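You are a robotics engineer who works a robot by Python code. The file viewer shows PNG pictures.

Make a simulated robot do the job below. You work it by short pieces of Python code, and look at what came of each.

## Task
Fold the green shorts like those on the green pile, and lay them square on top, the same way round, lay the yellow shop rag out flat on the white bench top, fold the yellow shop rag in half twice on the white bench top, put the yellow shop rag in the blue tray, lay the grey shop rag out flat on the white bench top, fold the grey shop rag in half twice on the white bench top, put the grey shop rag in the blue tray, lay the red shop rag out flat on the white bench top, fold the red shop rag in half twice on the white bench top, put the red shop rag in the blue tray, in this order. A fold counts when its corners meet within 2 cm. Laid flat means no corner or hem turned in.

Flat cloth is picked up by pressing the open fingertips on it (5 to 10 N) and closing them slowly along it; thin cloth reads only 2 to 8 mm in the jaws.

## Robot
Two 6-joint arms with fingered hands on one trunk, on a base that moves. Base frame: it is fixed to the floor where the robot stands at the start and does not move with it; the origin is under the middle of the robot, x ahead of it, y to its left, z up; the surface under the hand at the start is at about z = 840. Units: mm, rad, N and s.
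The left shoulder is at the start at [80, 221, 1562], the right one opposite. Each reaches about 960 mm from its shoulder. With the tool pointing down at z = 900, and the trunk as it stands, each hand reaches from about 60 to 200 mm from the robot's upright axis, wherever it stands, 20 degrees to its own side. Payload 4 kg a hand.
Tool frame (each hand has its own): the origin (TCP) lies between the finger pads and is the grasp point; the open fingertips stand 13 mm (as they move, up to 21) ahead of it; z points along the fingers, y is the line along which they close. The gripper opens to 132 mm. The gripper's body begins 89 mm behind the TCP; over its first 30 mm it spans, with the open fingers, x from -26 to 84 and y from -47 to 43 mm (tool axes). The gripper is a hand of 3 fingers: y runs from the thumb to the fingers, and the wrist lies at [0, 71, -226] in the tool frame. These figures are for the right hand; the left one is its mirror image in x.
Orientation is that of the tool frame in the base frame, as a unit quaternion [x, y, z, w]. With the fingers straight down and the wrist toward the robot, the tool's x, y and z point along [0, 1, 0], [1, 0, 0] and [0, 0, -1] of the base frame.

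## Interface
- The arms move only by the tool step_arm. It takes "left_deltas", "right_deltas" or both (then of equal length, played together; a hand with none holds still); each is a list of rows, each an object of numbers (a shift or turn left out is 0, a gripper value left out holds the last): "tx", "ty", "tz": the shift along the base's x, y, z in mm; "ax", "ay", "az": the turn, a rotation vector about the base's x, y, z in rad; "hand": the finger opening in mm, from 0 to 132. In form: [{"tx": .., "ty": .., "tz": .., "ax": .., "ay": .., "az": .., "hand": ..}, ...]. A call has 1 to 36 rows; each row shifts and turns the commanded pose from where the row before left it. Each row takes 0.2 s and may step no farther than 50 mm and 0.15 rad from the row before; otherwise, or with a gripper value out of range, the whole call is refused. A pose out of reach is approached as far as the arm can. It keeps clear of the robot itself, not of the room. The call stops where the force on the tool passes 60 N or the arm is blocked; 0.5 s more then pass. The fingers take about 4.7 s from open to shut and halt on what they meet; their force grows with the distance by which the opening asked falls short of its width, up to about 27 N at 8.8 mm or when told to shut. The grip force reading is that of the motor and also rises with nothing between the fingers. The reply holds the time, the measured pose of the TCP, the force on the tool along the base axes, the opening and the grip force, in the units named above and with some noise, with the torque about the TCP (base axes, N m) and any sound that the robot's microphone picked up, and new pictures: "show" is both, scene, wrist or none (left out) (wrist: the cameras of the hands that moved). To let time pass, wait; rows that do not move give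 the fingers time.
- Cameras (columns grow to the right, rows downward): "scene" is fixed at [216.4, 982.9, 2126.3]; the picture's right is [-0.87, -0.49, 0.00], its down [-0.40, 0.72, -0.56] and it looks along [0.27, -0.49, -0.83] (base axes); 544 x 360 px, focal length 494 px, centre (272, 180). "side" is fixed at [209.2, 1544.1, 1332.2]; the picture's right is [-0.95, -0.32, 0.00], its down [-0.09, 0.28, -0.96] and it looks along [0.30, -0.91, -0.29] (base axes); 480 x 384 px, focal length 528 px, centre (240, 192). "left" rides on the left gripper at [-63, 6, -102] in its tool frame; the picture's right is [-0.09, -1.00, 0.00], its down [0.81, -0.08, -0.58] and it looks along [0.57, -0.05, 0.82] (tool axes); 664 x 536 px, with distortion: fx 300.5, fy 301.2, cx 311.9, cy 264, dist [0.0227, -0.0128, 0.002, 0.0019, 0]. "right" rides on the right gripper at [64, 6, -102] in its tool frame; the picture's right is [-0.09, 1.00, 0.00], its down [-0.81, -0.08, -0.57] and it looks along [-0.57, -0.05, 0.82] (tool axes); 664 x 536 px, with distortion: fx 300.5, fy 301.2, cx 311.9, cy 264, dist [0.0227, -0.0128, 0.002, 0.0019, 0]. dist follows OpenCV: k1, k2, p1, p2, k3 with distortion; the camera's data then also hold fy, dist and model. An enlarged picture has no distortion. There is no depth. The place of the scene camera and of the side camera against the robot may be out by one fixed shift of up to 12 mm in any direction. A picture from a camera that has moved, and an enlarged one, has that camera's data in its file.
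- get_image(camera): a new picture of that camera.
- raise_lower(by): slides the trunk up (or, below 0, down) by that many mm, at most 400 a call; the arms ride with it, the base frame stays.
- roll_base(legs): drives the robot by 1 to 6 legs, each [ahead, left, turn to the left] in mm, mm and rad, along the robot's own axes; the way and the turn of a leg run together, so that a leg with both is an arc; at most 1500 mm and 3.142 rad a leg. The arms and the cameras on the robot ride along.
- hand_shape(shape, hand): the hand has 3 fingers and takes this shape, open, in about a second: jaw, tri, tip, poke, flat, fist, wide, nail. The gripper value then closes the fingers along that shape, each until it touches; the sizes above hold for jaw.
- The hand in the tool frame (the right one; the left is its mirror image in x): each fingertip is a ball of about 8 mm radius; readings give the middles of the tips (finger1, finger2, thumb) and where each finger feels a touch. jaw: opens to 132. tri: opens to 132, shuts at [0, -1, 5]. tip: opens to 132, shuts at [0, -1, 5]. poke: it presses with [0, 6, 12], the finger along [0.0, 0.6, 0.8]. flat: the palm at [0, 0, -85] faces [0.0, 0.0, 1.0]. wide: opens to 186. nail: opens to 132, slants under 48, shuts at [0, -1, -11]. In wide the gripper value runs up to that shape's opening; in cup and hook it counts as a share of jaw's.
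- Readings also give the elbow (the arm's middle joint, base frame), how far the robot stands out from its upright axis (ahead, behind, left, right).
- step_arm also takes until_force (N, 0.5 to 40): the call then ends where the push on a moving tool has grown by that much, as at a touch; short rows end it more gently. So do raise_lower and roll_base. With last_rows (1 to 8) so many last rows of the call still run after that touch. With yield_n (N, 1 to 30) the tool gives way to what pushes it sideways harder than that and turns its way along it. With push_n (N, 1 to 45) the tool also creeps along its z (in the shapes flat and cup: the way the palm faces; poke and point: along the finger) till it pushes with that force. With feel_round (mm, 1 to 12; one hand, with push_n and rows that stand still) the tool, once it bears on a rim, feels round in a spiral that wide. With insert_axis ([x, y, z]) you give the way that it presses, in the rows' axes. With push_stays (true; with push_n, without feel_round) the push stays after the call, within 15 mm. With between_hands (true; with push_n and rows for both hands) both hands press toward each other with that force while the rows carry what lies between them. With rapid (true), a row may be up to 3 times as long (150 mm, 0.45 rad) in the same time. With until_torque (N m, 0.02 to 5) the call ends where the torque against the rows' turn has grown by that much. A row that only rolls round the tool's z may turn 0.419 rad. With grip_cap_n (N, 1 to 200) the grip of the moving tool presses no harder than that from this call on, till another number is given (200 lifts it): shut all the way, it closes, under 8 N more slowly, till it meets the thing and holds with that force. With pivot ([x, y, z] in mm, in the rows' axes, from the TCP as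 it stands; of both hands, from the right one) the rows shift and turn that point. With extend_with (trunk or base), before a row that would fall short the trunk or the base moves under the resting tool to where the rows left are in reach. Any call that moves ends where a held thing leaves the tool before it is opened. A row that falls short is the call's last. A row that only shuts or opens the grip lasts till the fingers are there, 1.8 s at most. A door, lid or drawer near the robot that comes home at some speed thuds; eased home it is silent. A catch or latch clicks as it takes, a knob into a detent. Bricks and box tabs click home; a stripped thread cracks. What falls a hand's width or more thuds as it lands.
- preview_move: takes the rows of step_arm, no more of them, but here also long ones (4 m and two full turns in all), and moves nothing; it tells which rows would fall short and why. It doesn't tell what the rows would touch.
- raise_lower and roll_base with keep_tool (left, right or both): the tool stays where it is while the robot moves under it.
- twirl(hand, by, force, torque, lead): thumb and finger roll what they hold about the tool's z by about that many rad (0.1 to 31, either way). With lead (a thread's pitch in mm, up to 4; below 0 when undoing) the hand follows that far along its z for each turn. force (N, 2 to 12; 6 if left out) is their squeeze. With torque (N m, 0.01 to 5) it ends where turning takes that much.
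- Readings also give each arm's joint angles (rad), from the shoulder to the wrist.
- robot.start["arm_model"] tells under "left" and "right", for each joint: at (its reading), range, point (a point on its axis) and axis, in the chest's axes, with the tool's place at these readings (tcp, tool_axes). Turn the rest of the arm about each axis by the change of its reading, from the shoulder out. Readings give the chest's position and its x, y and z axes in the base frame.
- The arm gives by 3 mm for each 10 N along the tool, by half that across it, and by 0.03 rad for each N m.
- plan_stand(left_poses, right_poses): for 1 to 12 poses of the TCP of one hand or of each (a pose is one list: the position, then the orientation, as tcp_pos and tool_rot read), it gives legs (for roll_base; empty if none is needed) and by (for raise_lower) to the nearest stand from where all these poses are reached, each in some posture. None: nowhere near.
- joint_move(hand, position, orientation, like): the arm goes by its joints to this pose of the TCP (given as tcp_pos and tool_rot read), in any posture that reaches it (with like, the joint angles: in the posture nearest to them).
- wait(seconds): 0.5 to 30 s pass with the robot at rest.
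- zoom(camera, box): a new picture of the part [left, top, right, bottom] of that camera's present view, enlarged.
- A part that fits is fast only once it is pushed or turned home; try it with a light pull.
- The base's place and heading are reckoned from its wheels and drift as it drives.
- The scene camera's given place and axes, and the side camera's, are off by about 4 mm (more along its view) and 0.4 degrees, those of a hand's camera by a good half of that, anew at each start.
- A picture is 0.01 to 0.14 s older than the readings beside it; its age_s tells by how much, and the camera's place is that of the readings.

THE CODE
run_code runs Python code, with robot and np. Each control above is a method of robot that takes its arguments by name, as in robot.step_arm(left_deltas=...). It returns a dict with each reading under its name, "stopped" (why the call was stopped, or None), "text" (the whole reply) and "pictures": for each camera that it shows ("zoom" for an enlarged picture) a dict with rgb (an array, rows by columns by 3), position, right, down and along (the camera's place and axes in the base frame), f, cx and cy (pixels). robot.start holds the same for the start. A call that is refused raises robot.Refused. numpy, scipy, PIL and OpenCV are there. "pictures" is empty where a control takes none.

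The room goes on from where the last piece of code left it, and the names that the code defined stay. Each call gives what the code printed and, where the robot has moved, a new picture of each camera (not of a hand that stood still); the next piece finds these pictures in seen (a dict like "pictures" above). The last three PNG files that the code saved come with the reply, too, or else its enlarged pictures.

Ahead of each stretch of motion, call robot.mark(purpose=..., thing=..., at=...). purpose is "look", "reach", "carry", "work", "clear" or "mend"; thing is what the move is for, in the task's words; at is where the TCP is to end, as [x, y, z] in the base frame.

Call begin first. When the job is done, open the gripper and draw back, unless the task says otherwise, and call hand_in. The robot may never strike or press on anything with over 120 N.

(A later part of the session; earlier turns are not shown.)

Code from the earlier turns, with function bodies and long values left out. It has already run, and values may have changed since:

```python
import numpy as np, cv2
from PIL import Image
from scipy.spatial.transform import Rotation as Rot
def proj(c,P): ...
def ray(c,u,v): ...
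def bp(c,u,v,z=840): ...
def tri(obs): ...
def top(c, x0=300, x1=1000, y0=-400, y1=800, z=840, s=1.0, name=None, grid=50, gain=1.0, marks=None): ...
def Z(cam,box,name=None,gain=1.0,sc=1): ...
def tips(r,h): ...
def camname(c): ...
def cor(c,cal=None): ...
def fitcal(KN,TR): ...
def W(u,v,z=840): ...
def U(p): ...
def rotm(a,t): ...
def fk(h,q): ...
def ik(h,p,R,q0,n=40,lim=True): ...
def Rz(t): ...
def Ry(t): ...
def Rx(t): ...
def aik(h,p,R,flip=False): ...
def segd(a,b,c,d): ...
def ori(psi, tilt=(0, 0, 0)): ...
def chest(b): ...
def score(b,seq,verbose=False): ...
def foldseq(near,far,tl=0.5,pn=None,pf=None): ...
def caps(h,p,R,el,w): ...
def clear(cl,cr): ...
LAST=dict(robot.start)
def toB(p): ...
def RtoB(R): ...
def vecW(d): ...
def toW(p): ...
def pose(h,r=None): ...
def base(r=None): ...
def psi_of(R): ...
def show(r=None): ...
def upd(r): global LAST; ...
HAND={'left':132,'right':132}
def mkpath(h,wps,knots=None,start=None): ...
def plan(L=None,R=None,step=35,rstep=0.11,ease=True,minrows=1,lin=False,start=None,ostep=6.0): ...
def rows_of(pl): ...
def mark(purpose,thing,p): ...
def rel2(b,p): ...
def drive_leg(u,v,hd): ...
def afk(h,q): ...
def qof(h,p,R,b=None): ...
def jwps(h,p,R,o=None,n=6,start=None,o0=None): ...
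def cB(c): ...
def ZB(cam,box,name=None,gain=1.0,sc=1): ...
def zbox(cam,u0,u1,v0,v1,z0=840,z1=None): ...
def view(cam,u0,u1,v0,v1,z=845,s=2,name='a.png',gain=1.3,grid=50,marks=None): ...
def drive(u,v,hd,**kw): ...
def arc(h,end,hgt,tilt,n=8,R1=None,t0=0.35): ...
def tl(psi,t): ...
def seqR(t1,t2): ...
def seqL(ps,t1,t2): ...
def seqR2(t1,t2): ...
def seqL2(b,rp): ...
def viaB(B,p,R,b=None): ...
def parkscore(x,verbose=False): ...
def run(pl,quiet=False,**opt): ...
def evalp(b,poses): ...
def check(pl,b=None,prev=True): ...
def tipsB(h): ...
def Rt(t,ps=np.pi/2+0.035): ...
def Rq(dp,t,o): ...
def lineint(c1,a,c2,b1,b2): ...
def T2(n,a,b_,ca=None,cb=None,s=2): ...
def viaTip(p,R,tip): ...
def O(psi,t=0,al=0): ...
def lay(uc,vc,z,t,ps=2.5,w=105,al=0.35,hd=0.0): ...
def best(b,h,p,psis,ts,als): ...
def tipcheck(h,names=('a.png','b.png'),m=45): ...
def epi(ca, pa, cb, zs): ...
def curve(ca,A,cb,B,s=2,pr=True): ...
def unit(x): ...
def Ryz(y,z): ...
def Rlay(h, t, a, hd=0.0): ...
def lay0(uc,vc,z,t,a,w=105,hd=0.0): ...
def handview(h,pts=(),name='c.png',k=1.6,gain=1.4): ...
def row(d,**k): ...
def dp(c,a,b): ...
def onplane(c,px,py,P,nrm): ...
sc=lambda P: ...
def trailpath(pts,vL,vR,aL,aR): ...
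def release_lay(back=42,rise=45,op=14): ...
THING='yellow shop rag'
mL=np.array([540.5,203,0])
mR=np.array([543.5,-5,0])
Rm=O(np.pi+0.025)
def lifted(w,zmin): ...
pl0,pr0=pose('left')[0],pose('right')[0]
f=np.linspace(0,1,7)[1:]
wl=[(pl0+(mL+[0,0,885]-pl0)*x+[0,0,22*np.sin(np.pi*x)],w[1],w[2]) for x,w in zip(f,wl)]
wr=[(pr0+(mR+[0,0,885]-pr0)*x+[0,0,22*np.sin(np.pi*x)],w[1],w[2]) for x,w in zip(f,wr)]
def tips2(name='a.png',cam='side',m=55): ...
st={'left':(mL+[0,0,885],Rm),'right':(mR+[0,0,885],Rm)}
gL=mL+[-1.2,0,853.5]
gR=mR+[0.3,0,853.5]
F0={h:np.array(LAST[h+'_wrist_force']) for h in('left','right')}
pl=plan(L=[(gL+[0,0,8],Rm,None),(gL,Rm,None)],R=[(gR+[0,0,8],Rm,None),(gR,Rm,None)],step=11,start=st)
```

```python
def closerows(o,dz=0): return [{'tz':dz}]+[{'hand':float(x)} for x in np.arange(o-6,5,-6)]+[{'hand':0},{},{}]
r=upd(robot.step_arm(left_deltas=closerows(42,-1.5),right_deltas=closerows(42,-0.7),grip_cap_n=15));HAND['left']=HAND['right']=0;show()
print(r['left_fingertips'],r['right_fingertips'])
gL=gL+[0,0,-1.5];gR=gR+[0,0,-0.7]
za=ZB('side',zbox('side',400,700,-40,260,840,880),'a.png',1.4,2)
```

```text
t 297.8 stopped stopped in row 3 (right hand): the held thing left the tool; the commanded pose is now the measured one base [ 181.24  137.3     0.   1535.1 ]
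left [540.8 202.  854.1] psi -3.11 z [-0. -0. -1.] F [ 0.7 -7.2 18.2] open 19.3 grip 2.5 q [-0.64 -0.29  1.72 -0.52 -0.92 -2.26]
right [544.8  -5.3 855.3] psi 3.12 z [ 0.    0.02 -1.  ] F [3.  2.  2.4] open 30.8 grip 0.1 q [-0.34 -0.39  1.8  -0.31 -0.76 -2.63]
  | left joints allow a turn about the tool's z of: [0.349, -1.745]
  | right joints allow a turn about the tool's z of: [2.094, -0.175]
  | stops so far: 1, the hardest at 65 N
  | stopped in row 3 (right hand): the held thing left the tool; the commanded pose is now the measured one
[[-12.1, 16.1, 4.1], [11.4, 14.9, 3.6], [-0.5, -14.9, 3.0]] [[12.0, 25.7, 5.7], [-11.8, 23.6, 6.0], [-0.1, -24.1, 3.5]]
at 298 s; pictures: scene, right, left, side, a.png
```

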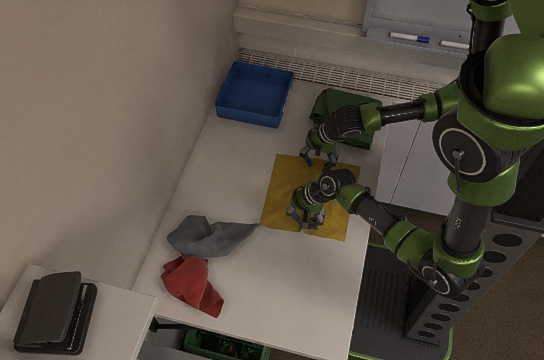

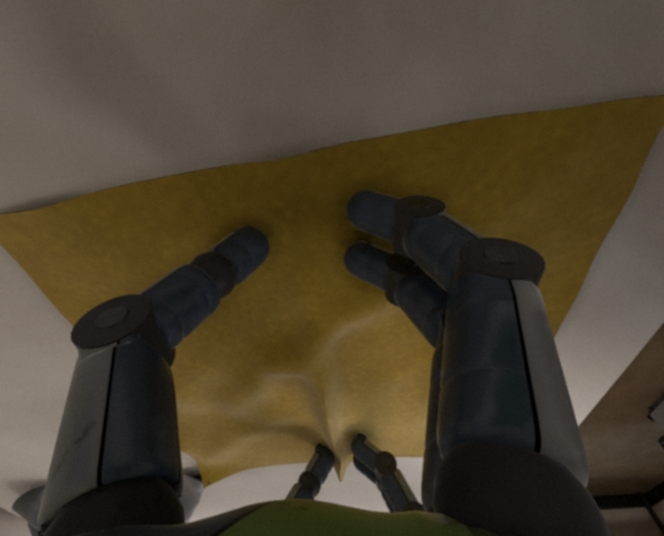

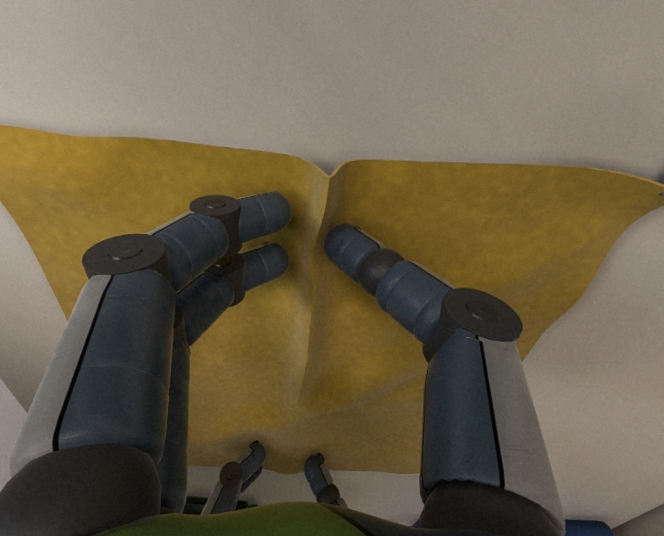

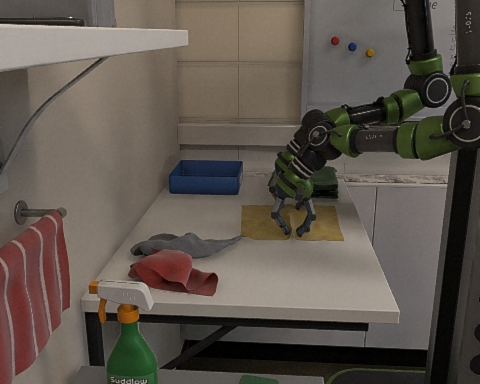

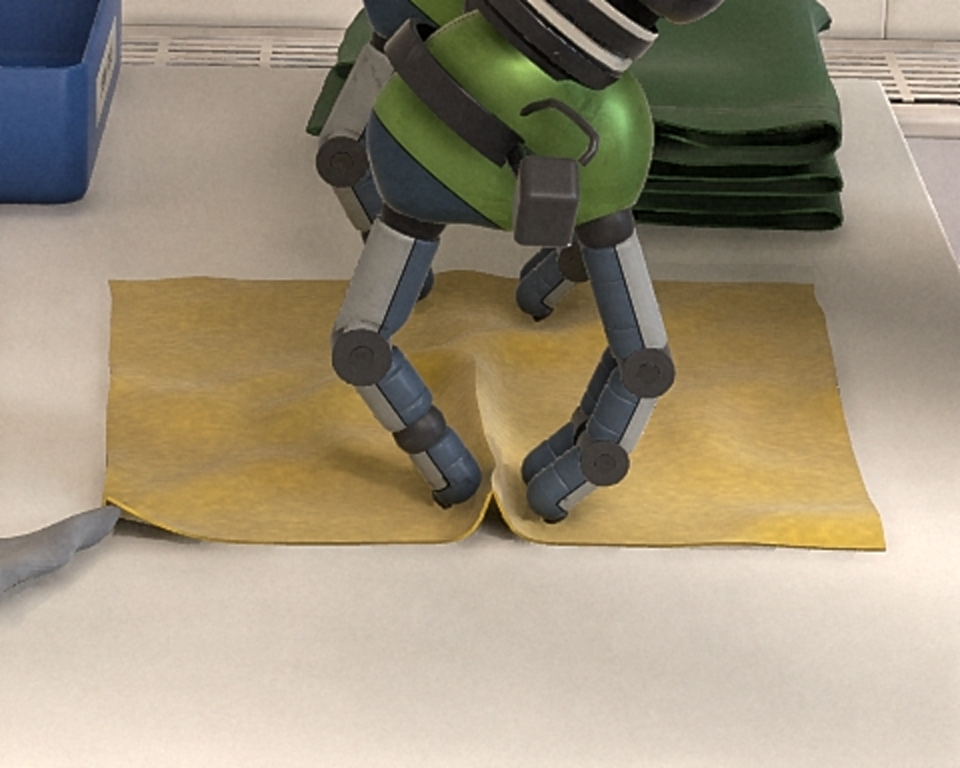

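```python
c1=view('scene',380,720,-80,280,z=842,s=2.6,name='b.png',gain=1.2)
print(np.array(tipsB('left')).round(1),np.array(tipsB('right')).round(1))
print(bp(za,108/2,280/2,842),bp(za,814/2,284/2,842),bp(za,886/2,549/2,842),bp(za,105/2,498/2,853),bp(za,492/2,492/2,858))
```

```text
[[524.3 213.6 850. ]
 [526.2 190.1 850.6]
 [555.7 202.9 851.1]] [[518.9 -16.7 849.3]
 [521.4   7.1 849.5]
 [568.9  -5.5 851.8]]
[686.8 -25.3 842. ] [412.8 -42.6 842. ] [416.9 229.2 842. ] [670.4 232.3 853. ] [544.6 229.7 858. ]
at 298 s; pictures: b.png
```

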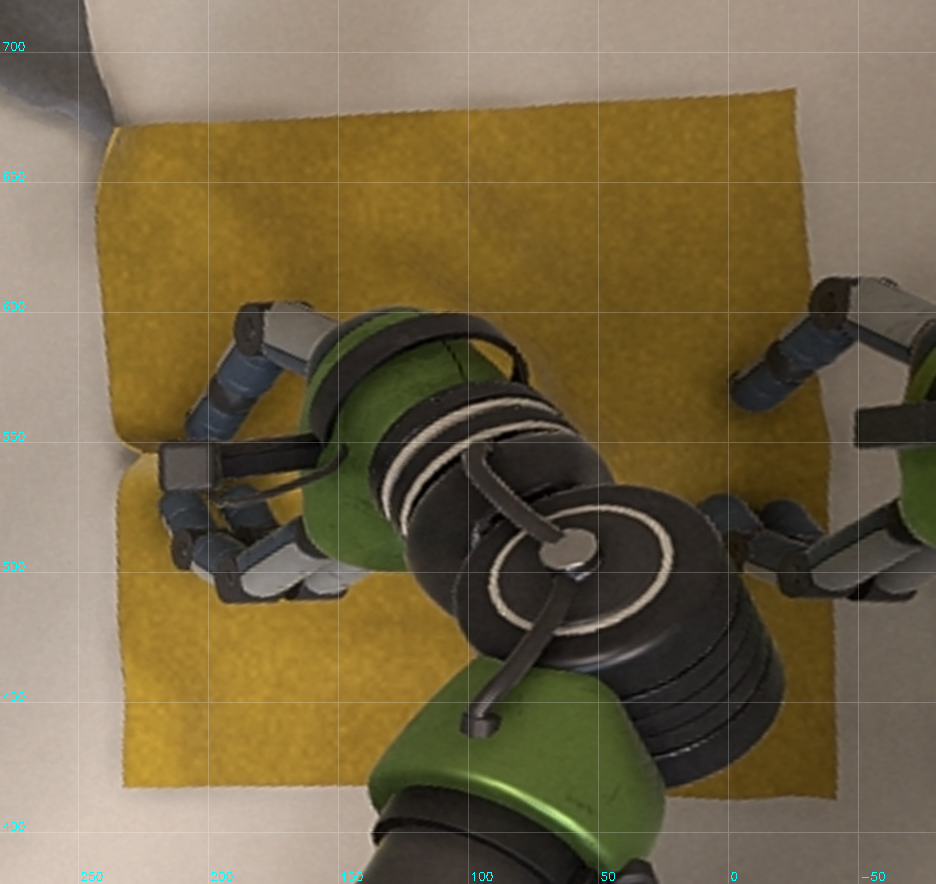

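```python
HAND['left']=LAST['left_opening'];HAND['right']=LAST['right_opening']
Rm2=O(np.pi+0.01,-0.045,0);Rm2r=Rot.from_rotvec([0,0.045,0]).as_matrix()@pose('right')[1]
pl_,pr_=pose('left')[0],pose('right')[0]
gL=np.array([544.5,202,851.5]);gR=np.array([549.8,-5.3,851.8])
mark('reach',THING,gL)
pl=plan(L=[(pl_+[0,0,3.5],None,None),(gL+[0,0,6.5],Rm2,None),(gL,Rm2,None)],R=[(pr_+[0,0,3.5],None,None),(gR+[0,0,7],Rm2r,None),(gR,Rm2r,None)],step=5,ease=False,lin=True)
if check(pl):
    run(pl)
    print(np.array(tipsB('left')).round(1),np.array(tipsB('right')).round(1))
    za=ZB('side',zbox('side',400,700,-40,260,840,880),'a.png',1.4,2)
```

```text
rows 4 margin(row,joint) {'left': (0.64, 3, 5), 'right': (0.32, 4, 5)} clear (105, 0)
every row is in reach
t 299.3 stopped None base [ 179.66  137.19    0.   1535.4 ]
left [544.4 201.6 854.6] psi -3.14 z [-0.03 -0.   -1.  ] F [-0.3 -6.5 24.9] open 29.7 grip 0.0 q [-0.61 -0.27  1.71 -0.46 -0.93 -2.34]
right [549.6  -5.7 854.6] psi 3.12 z [-0.03  0.02 -1.  ] F [2.7 2.3 5.9] open 29.9 grip 0.1 q [-0.32 -0.35  1.78 -0.26 -0.8  -2.68]
  | left joints allow a turn about the tool's z of: [0.349, -1.745]
  | right joints allow a turn about the tool's z of: [2.094, -0.175]
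  | stops so far: 1, the hardest at 65 N
[[522.6 213.4 849.6]
 [523.1 189.5 851.1]
 [565.  202.  850.4]] [[526.  -16.9 849.9]
 [528.    6.5 850.6]
 [572.4  -5.7 850. ]]
at 299 s; pictures: scene, right, left, side, a.png
```

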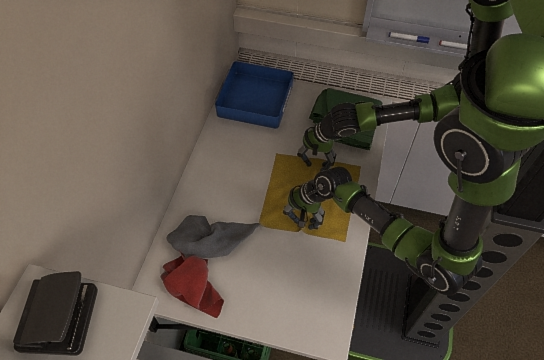

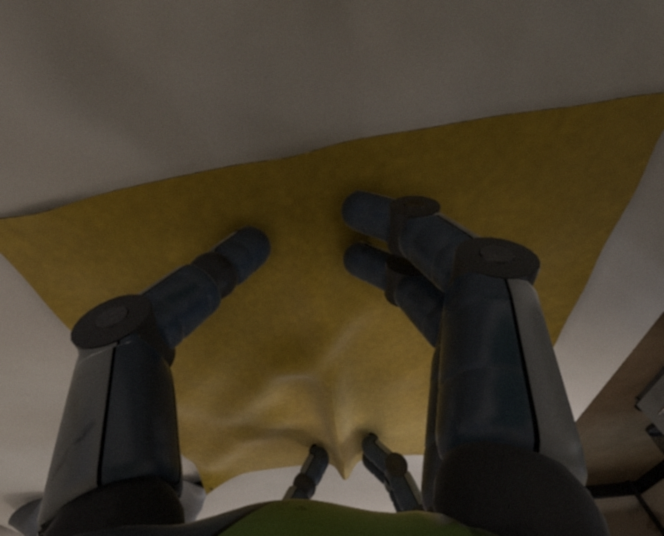

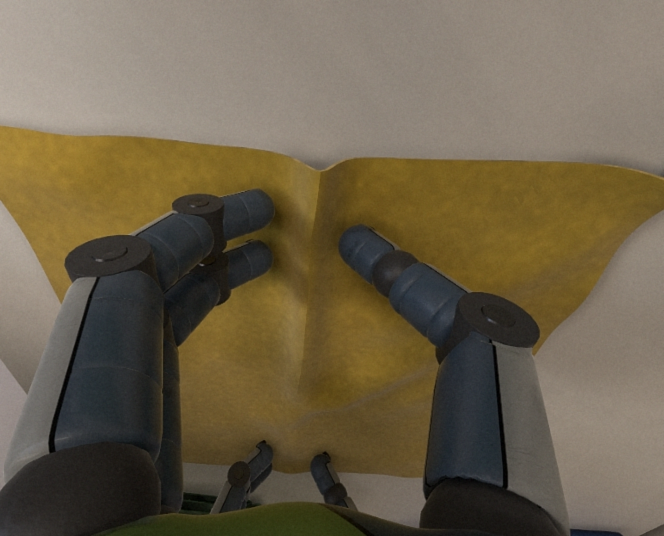

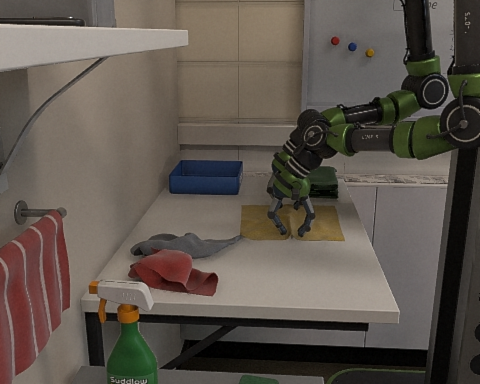

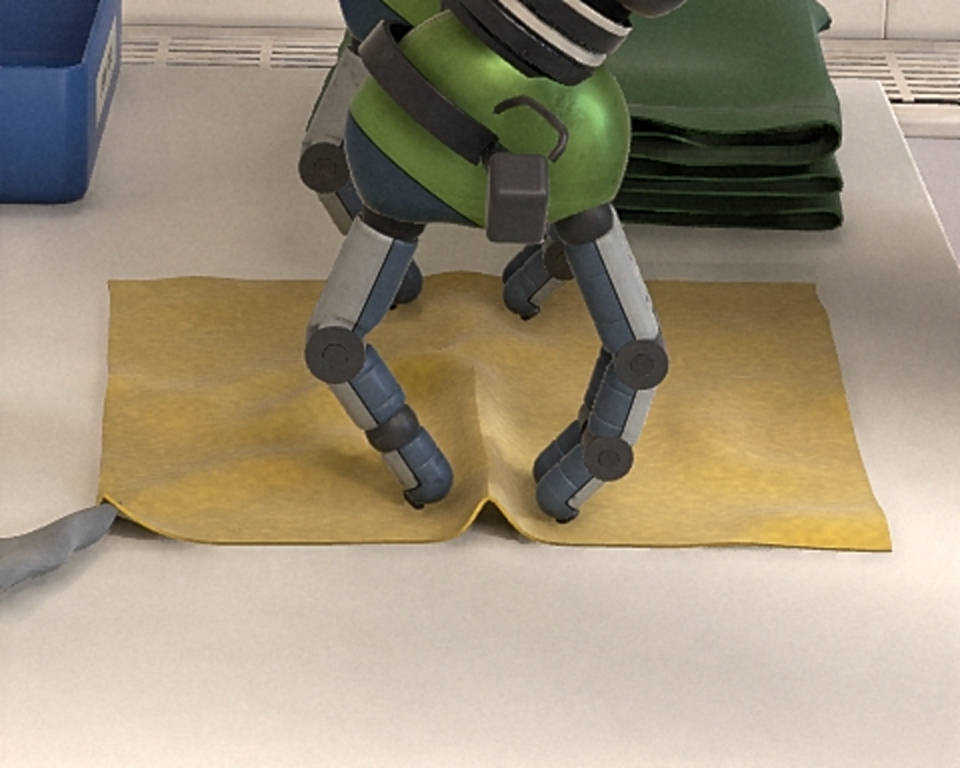

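```python
r=upd(robot.step_arm(left_deltas=[{'hand':0},{},{}],right_deltas=[{'hand':0},{},{}],grip_cap_n=15));HAND['left']=HAND['right']=0;show()
print(r['left_fingertips'],r['right_fingertips'])
za=ZB('side',zbox('side',400,700,-40,260,840,880),'a.png',1.4,2)
c1=view('scene',380,720,-80,280,z=842,s=2.6,name='b.png',gain=1.2)
```

```text
t 301.9 stopped None base [ 180.2   137.26    0.   1535.2 ]
left [545.3 201.  855.1] psi -3.14 z [-0.04 -0.   -1.  ] F [ 1.9 -7.6 24.4] open 0.0 grip 15.0 q [-0.61 -0.26  1.71 -0.46 -0.93 -2.34]
right [550.   -5.5 854.7] psi 3.12 z [-0.04  0.02 -1.  ] F [2.  2.9 6.9] open 0.0 grip 14.8 q [-0.32 -0.35  1.78 -0.26 -0.8  -2.68]
  | left joints allow a turn about the tool's z of: [0.349, -1.745]
  | right joints allow a turn about the tool's z of: [2.094, -0.175]
  | stops so far: 1, the hardest at 65 N
[[-12.1, 5.1, 5.2], [11.8, 4.2, 4.9], [0.2, -7.4, 4.2]] [[12.6, 4.7, 4.9], [-11.6, 3.7, 5.7], [0.5, -7.6, 3.9]]
at 302 s; pictures: scene, right, left, side, a.png, b.png
```

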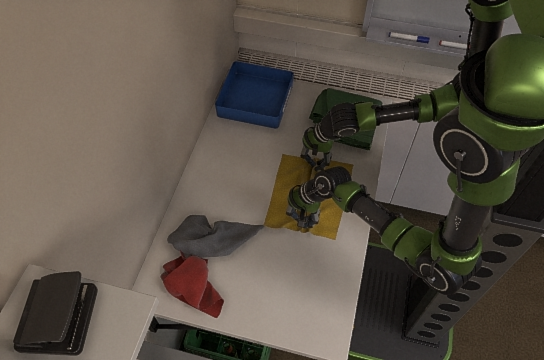

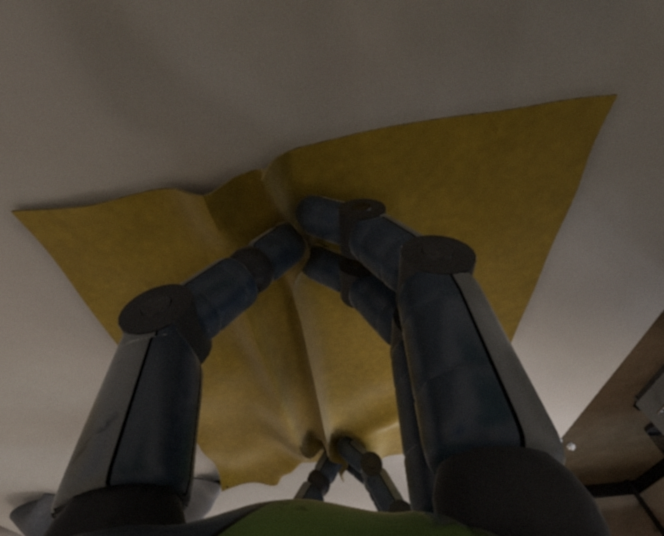

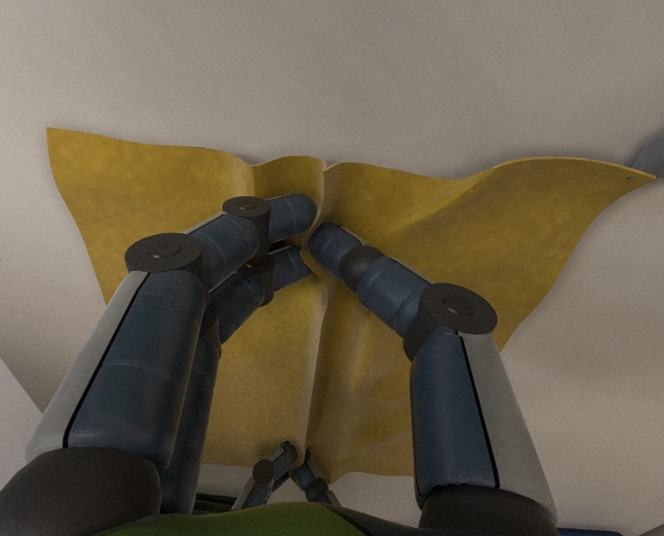

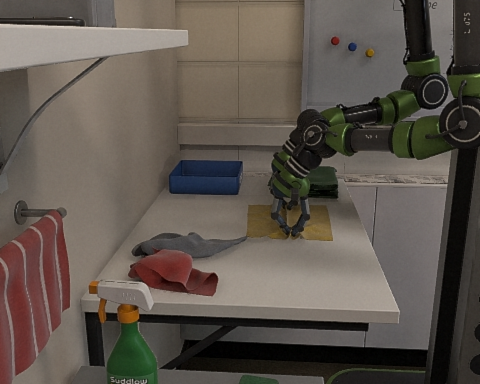

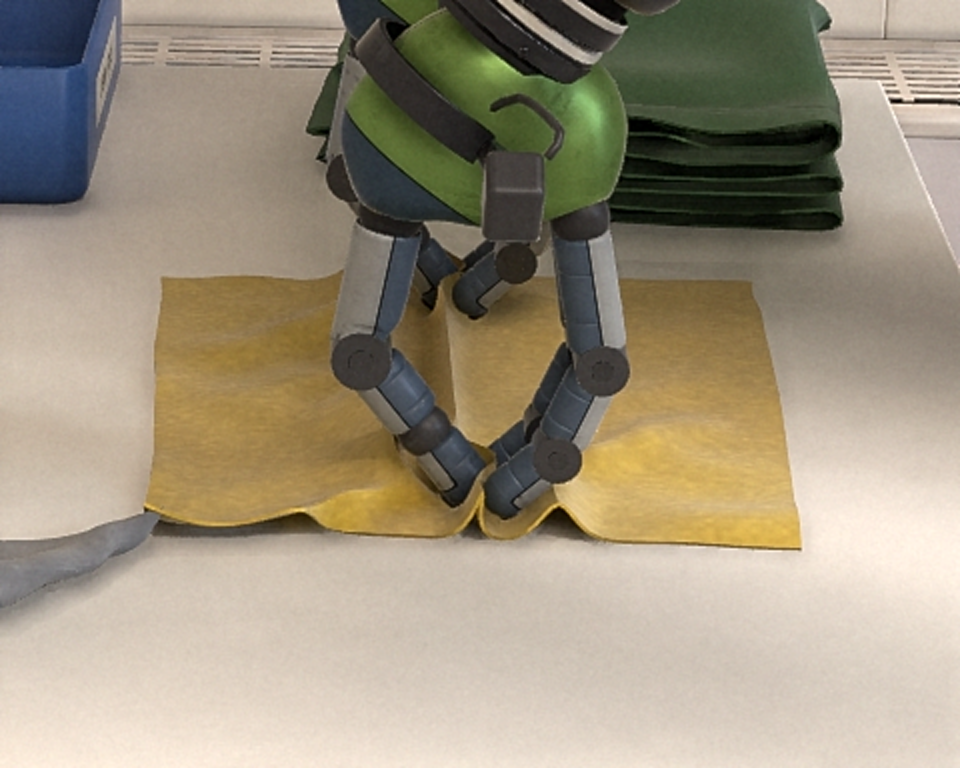

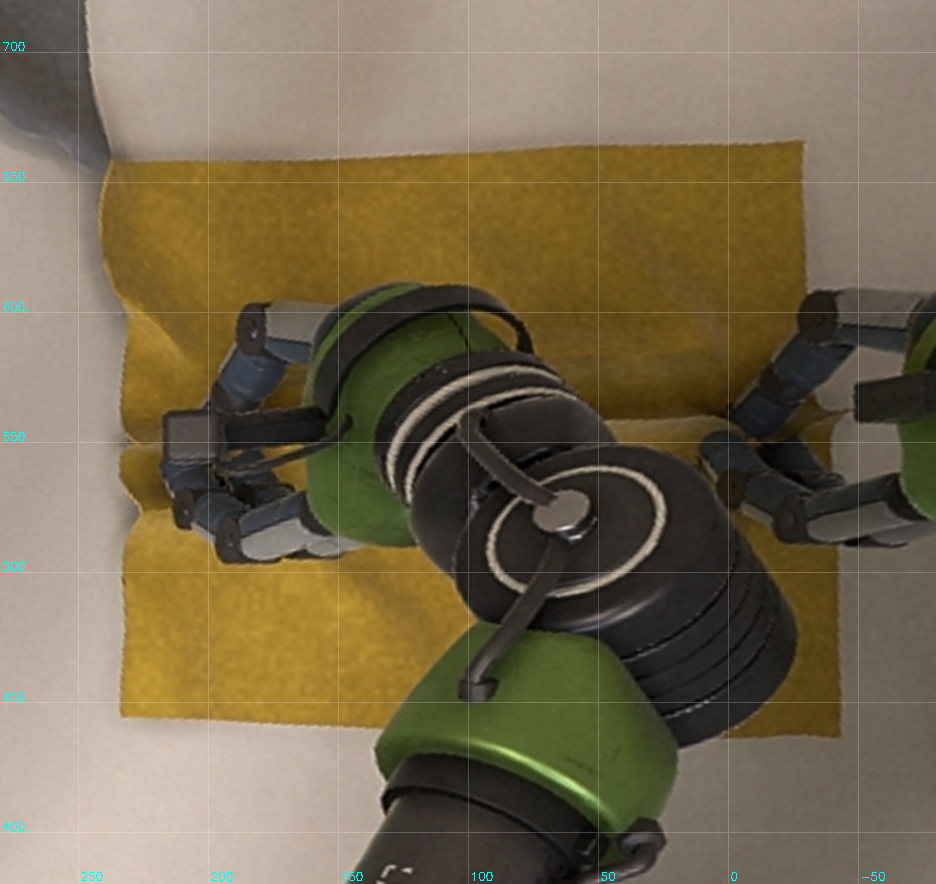

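```python
def two(pts,vL,vR,du=0.0):
    return ([(np.array([u,vL,z],float),O(np.pi-0.05*min(1,max(t,0)*5),t,0),None) for u,z,t in pts],[(np.array([u+du,vR,z],float),O(np.pi+0.08*min(1,max(t,0)*5),t,0),None) for u,z,t in pts])
Lw,Rw=two([(552,880,-0.02),(590,935,0.05),(640,985,0.15)],202.5,-5.8,1.0)
mark('work',THING,Lw[-1][0])
pl=plan(L=Lw,R=Rw,step=24,start={'left':(gL,Rm2),'right':(gR,Rm2r)})
if check(pl):
    run(pl)
    za=ZB('side',zbox('side',540,740,0,240,840,1000),'a.png',1.4,2)
    cl=handview('left',[],'b.png');cr=handview('right',[],'c.png')
```

```text
rows 9 margin(row,joint) {'left': (0.38, 9, 5), 'right': (0.1, 9, 5)} clear (105, 3)
every row is in reach
t 304.3 stopped None base [ 182.18  136.95    0.   1535.2 ]
left [640.  202.  984.3] psi 3.11 z [ 0.14  0.   -0.99] F [ 1.  -8.7 14.4] open 0.0 grip 15.0 q [-0.51 -0.17  1.96 -0.41 -1.05 -2.6 ]
right [640.6  -6.7 984.1] psi -3.08 z [ 0.15  0.   -0.99] F [ 2.7  4.4 -1.6] open 0.0 grip 14.3 q [-0.26 -0.26  2.04 -0.19 -0.95 -2.91]
  | left joints allow a turn about the tool's z of: [0.175, -1.571]
  | right joints allow a turn about the tool's z of: [1.745, 0.0]
  | stops so far: 1, the hardest at 65 N
at 306 s; pictures: scene, right, left, side, a.png, b.png, c.png
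```

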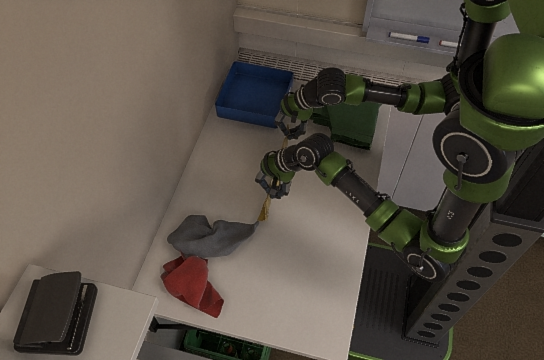

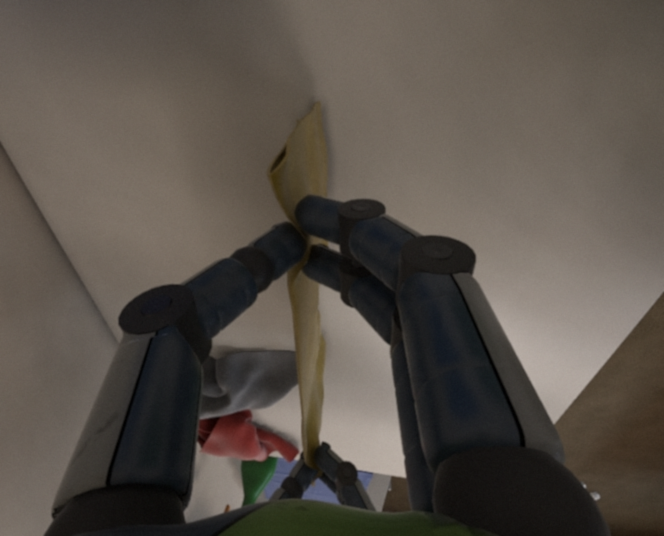

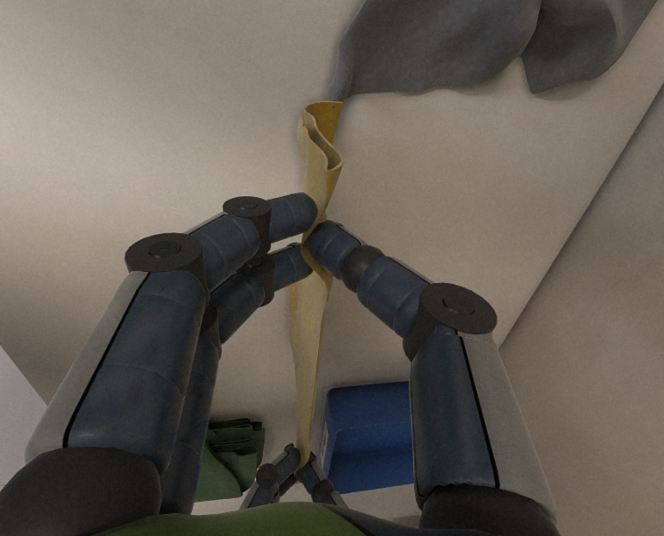

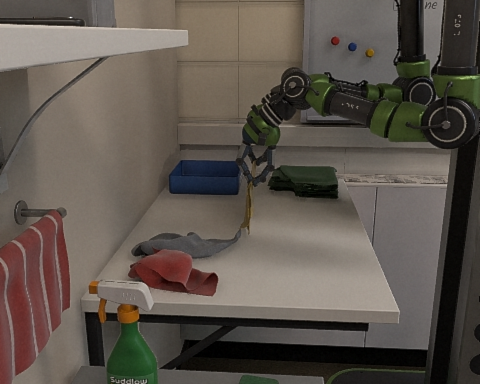

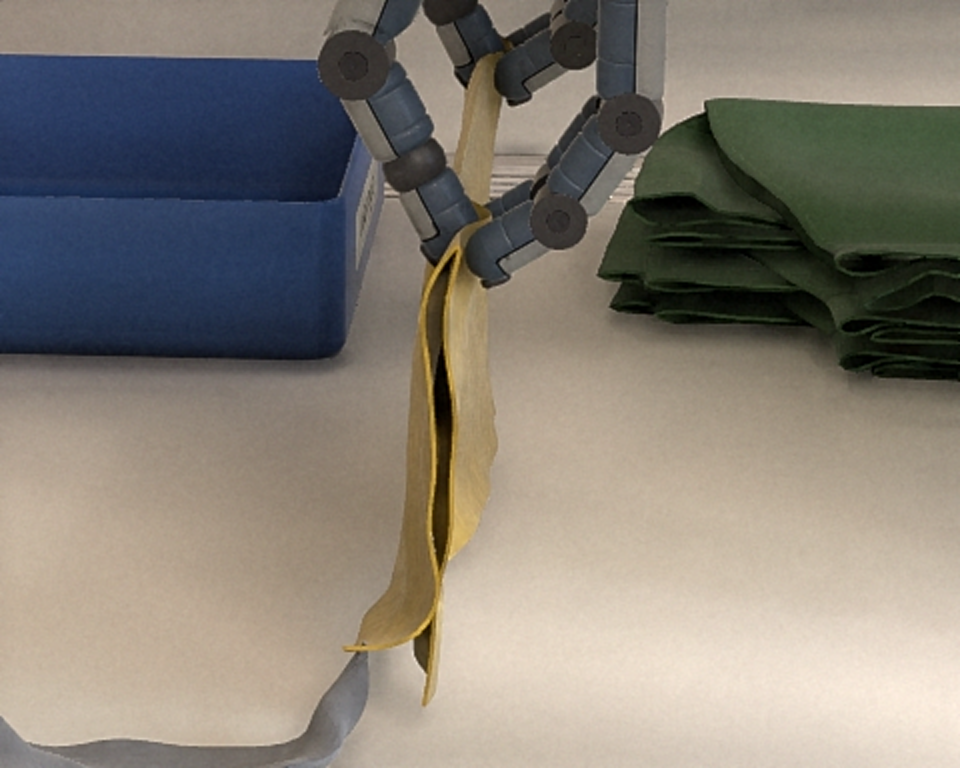

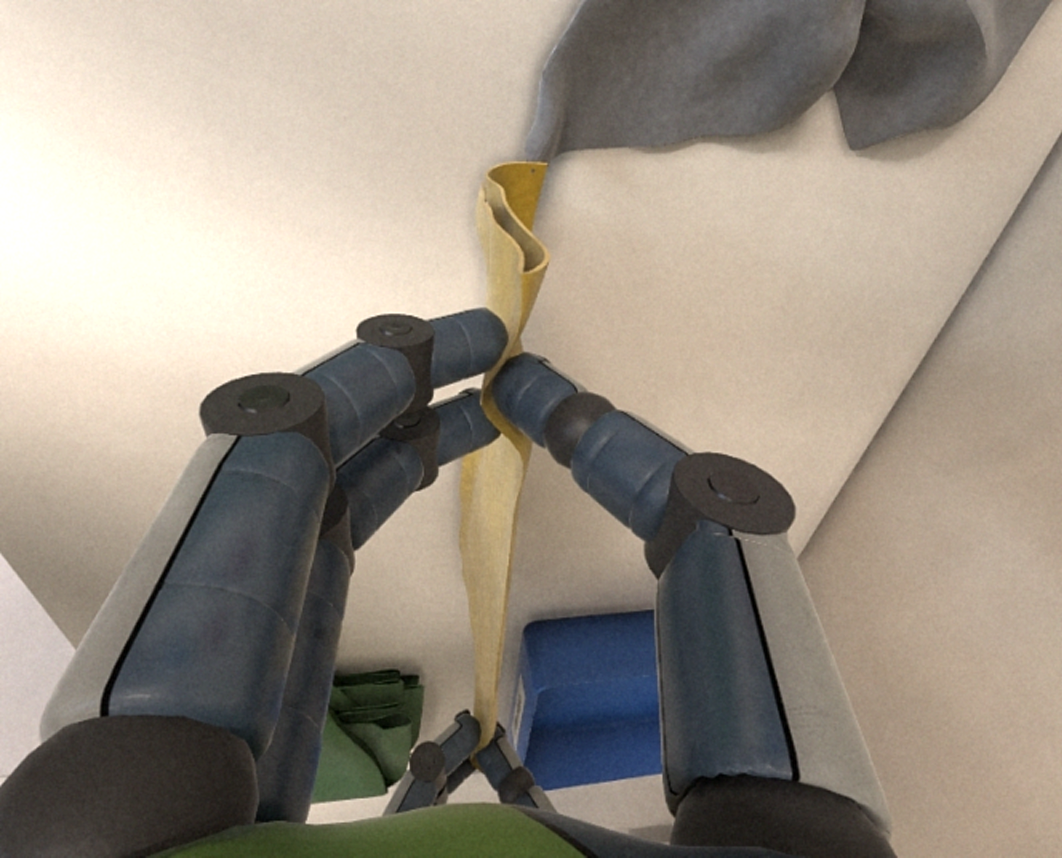

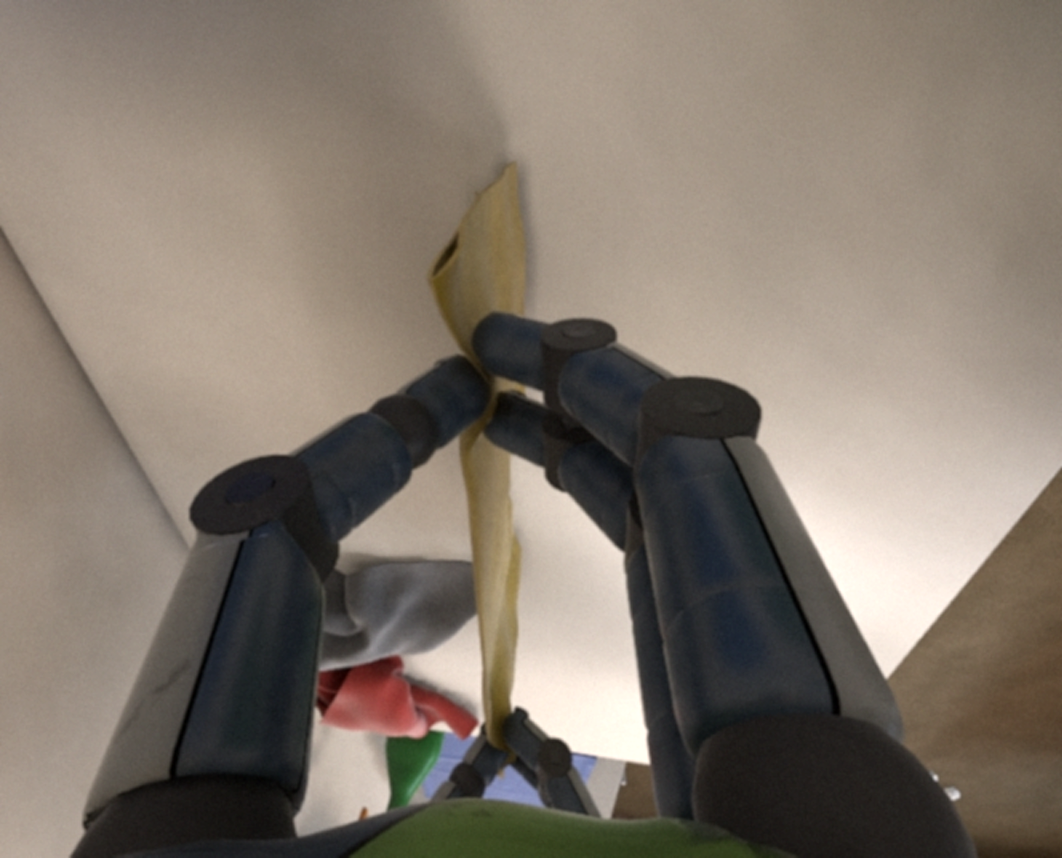

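```python
def two(pts,vL,vR,du=0.0,dp=0.06):
    return ([(np.array([u,vL,z],float),O(np.pi+dp,t,0),None) for u,z,t in pts],[(np.array([u+du,vR,z],float),O(np.pi-dp,t,0),None) for u,z,t in pts])
Lw,Rw=two([(595,968,0.25),(540,928,0.36),(492,886,0.45),(462,864,0.5)],202.5,-5.8,1.0)
mark('work',THING,Lw[-1][0])
pl=plan(L=Lw,R=Rw,step=22)
if check(pl):
    run(pl)
    za=ZB('side',zbox('side',420,660,0,240,840,900),'a.png',1.4,2)
    c1=view('scene',400,700,-80,280,z=843,s=2.6,name='b.png',gain=1.2)
```

```text
rows 12 margin(row,joint) {'left': (0.39, 0, 5), 'right': (0.1, 0, 5)} clear (96, 12)
every row is in reach
t 308.6 stopped None base [ 180.78  137.11    0.   1535.2 ]
left [461.7 203.  864.9] psi -3.07 z [ 0.49 -0.   -0.87] F [ 0.6 -9.3 14.6] open 0.0 grip 15.0 q [-1.38 -0.49  1.7  -1.27 -1.31 -1.24]
right [462.6  -5.1 863.7] psi 3.08 z [ 0.48  0.   -0.88] F [ 2.8  5.  -0.9] open 0.0 grip 14.6 q [-1.2  -0.66  1.77 -1.36 -1.12 -1.19]
  | left joints allow a turn about the tool's z of: [1.047, -4.712]
  | right joints allow a turn about the tool's z of: [5.236, -0.698]
  | stops so far: 1, the hardest at 65 N
at 309 s; pictures: scene, right, left, side, a.png, b.png
```

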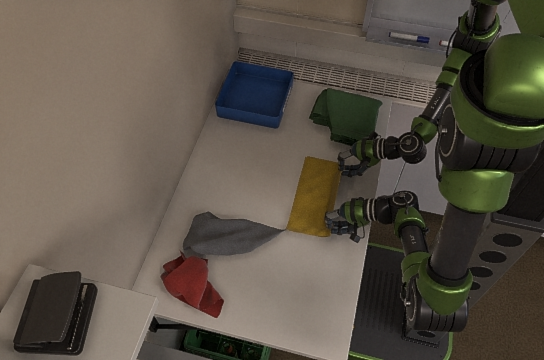

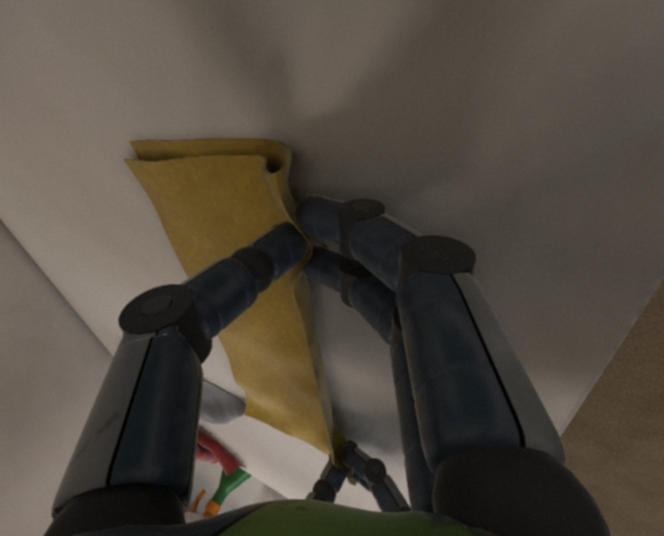

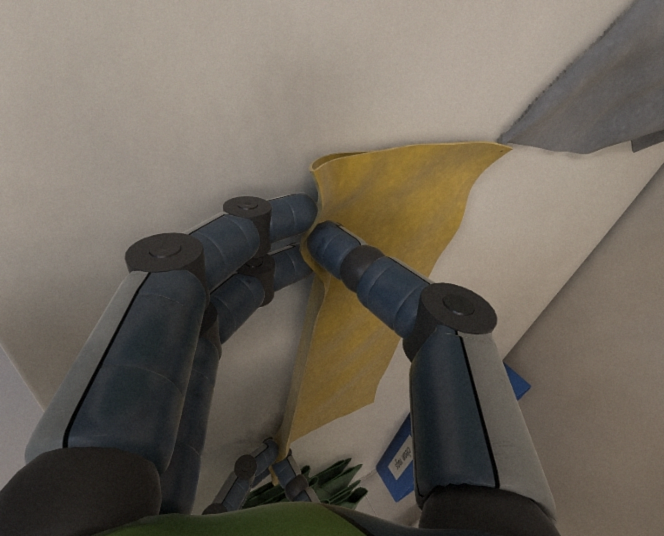

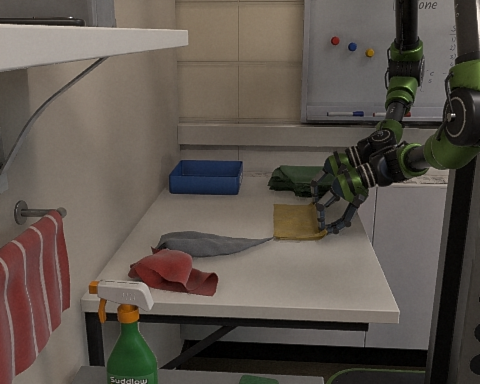

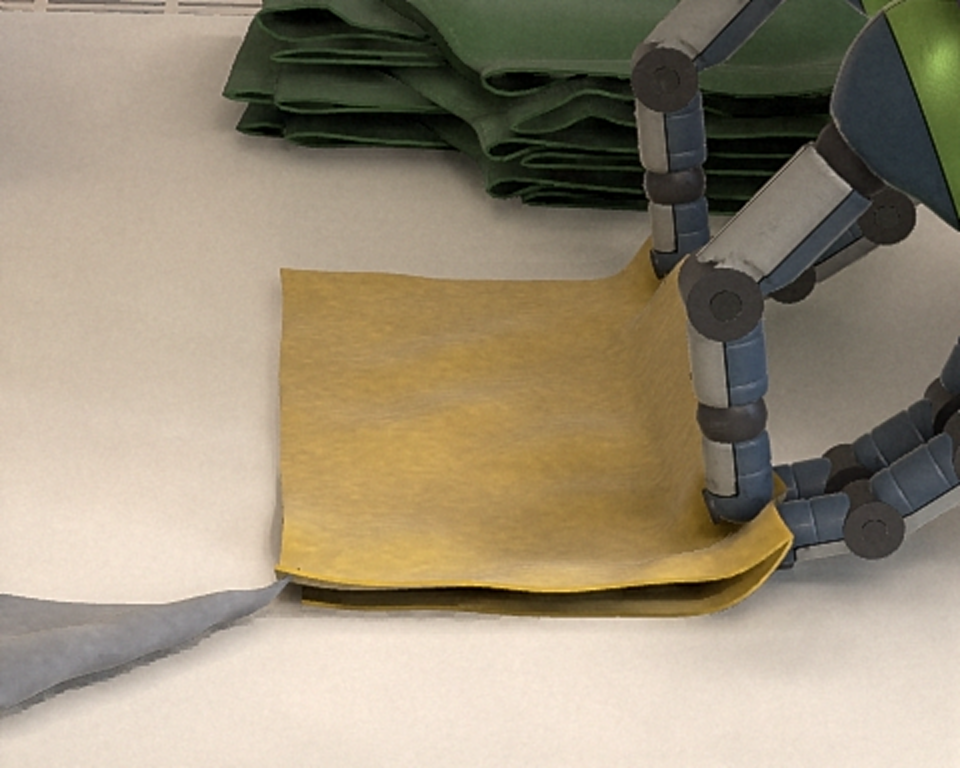

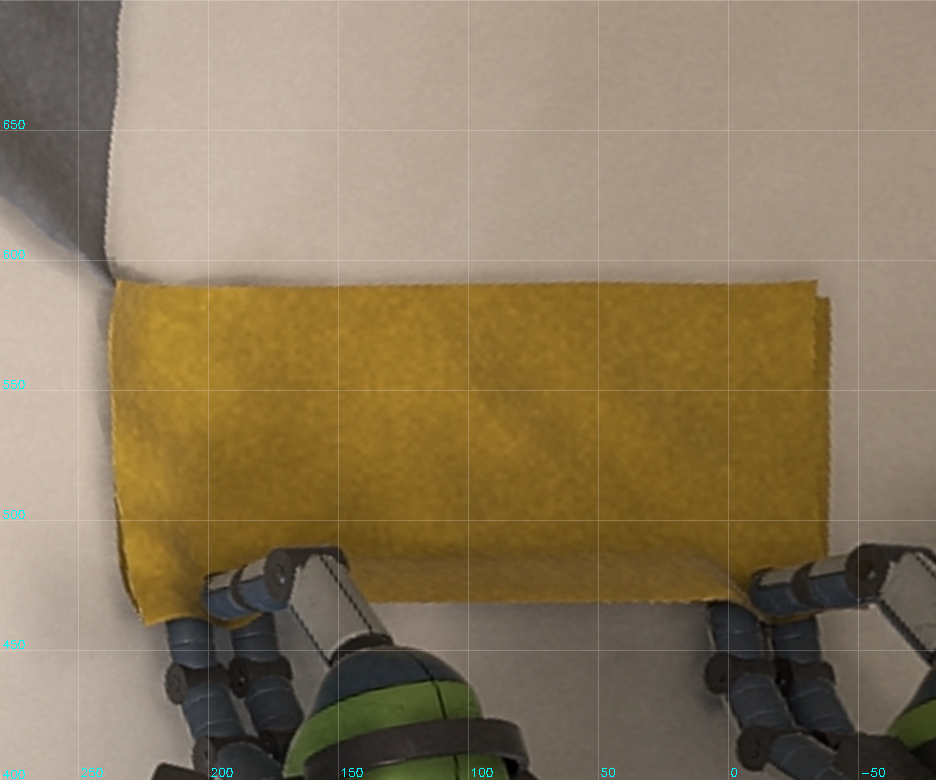

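```python
pl_,Rl_=pose('left');pr_,Rr_=pose('right')
mark('clear',THING,pl_+[-40,60,70])
r=upd(robot.step_arm(left_deltas=[{'hand':16}],right_deltas=[{'hand':16}]));HAND['left']=HAND['right']=16
Lw=[(pl_+[-16,0,9],Rl_,22),(pl_+[-28,12,40],O(np.pi+0.25,0.35,0),30),(pl_+[-35,70,75],O(np.pi+0.6,0.2,0),36)]
Rw=[(pr_+[-16,0,9],Rr_,22),(pr_+[-26,4,40],O(np.pi-0.25,0.35,0),32),(pr_+[-15,25,70],O(np.pi-0.6,0.2,0),42)]
pl=plan(L=Lw,R=Rw,step=22,rstep=0.14)
if check(pl):
    run(pl)
    za=ZB('side',zbox('side',420,660,0,240,840,880),'a.png',1.4,2)
    c1=view('scene',400,700,-80,280,z=844,s=2.6,name='b.png',gain=1.2)
```

```text
rows 8 margin(row,joint) {'left': (0.42, 2, 0), 'right': (0.46, 4, 1)} clear (65, 6)
every row is in reach
t 311.6 stopped None base [ 180.56  137.47    0.   1535.2 ]
left [426.2 272.7 939.6] psi -2.53 z [ 0.2  -0.   -0.98] F [ 0.4 -7.3 14.9] open 36.3 grip 0.0 q [-1.1  -0.65  2.14 -0.87 -1.53 -1.35]
right [447.6  21.  934. ] psi 2.53 z [ 0.2  -0.01 -0.98] F [ 2.5  2.4 -1.4] open 41.9 grip 0.0 q [-1.04 -0.57  2.09 -0.87 -1.51 -1.41]
  | left joints allow a turn about the tool's z of: [1.047, -0.873]
  | right joints allow a turn about the tool's z of: [0.873, -1.047]
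  | stops so far: 1, the hardest at 65 N
at 312 s; pictures: scene, right, left, side, a.png, b.png
```

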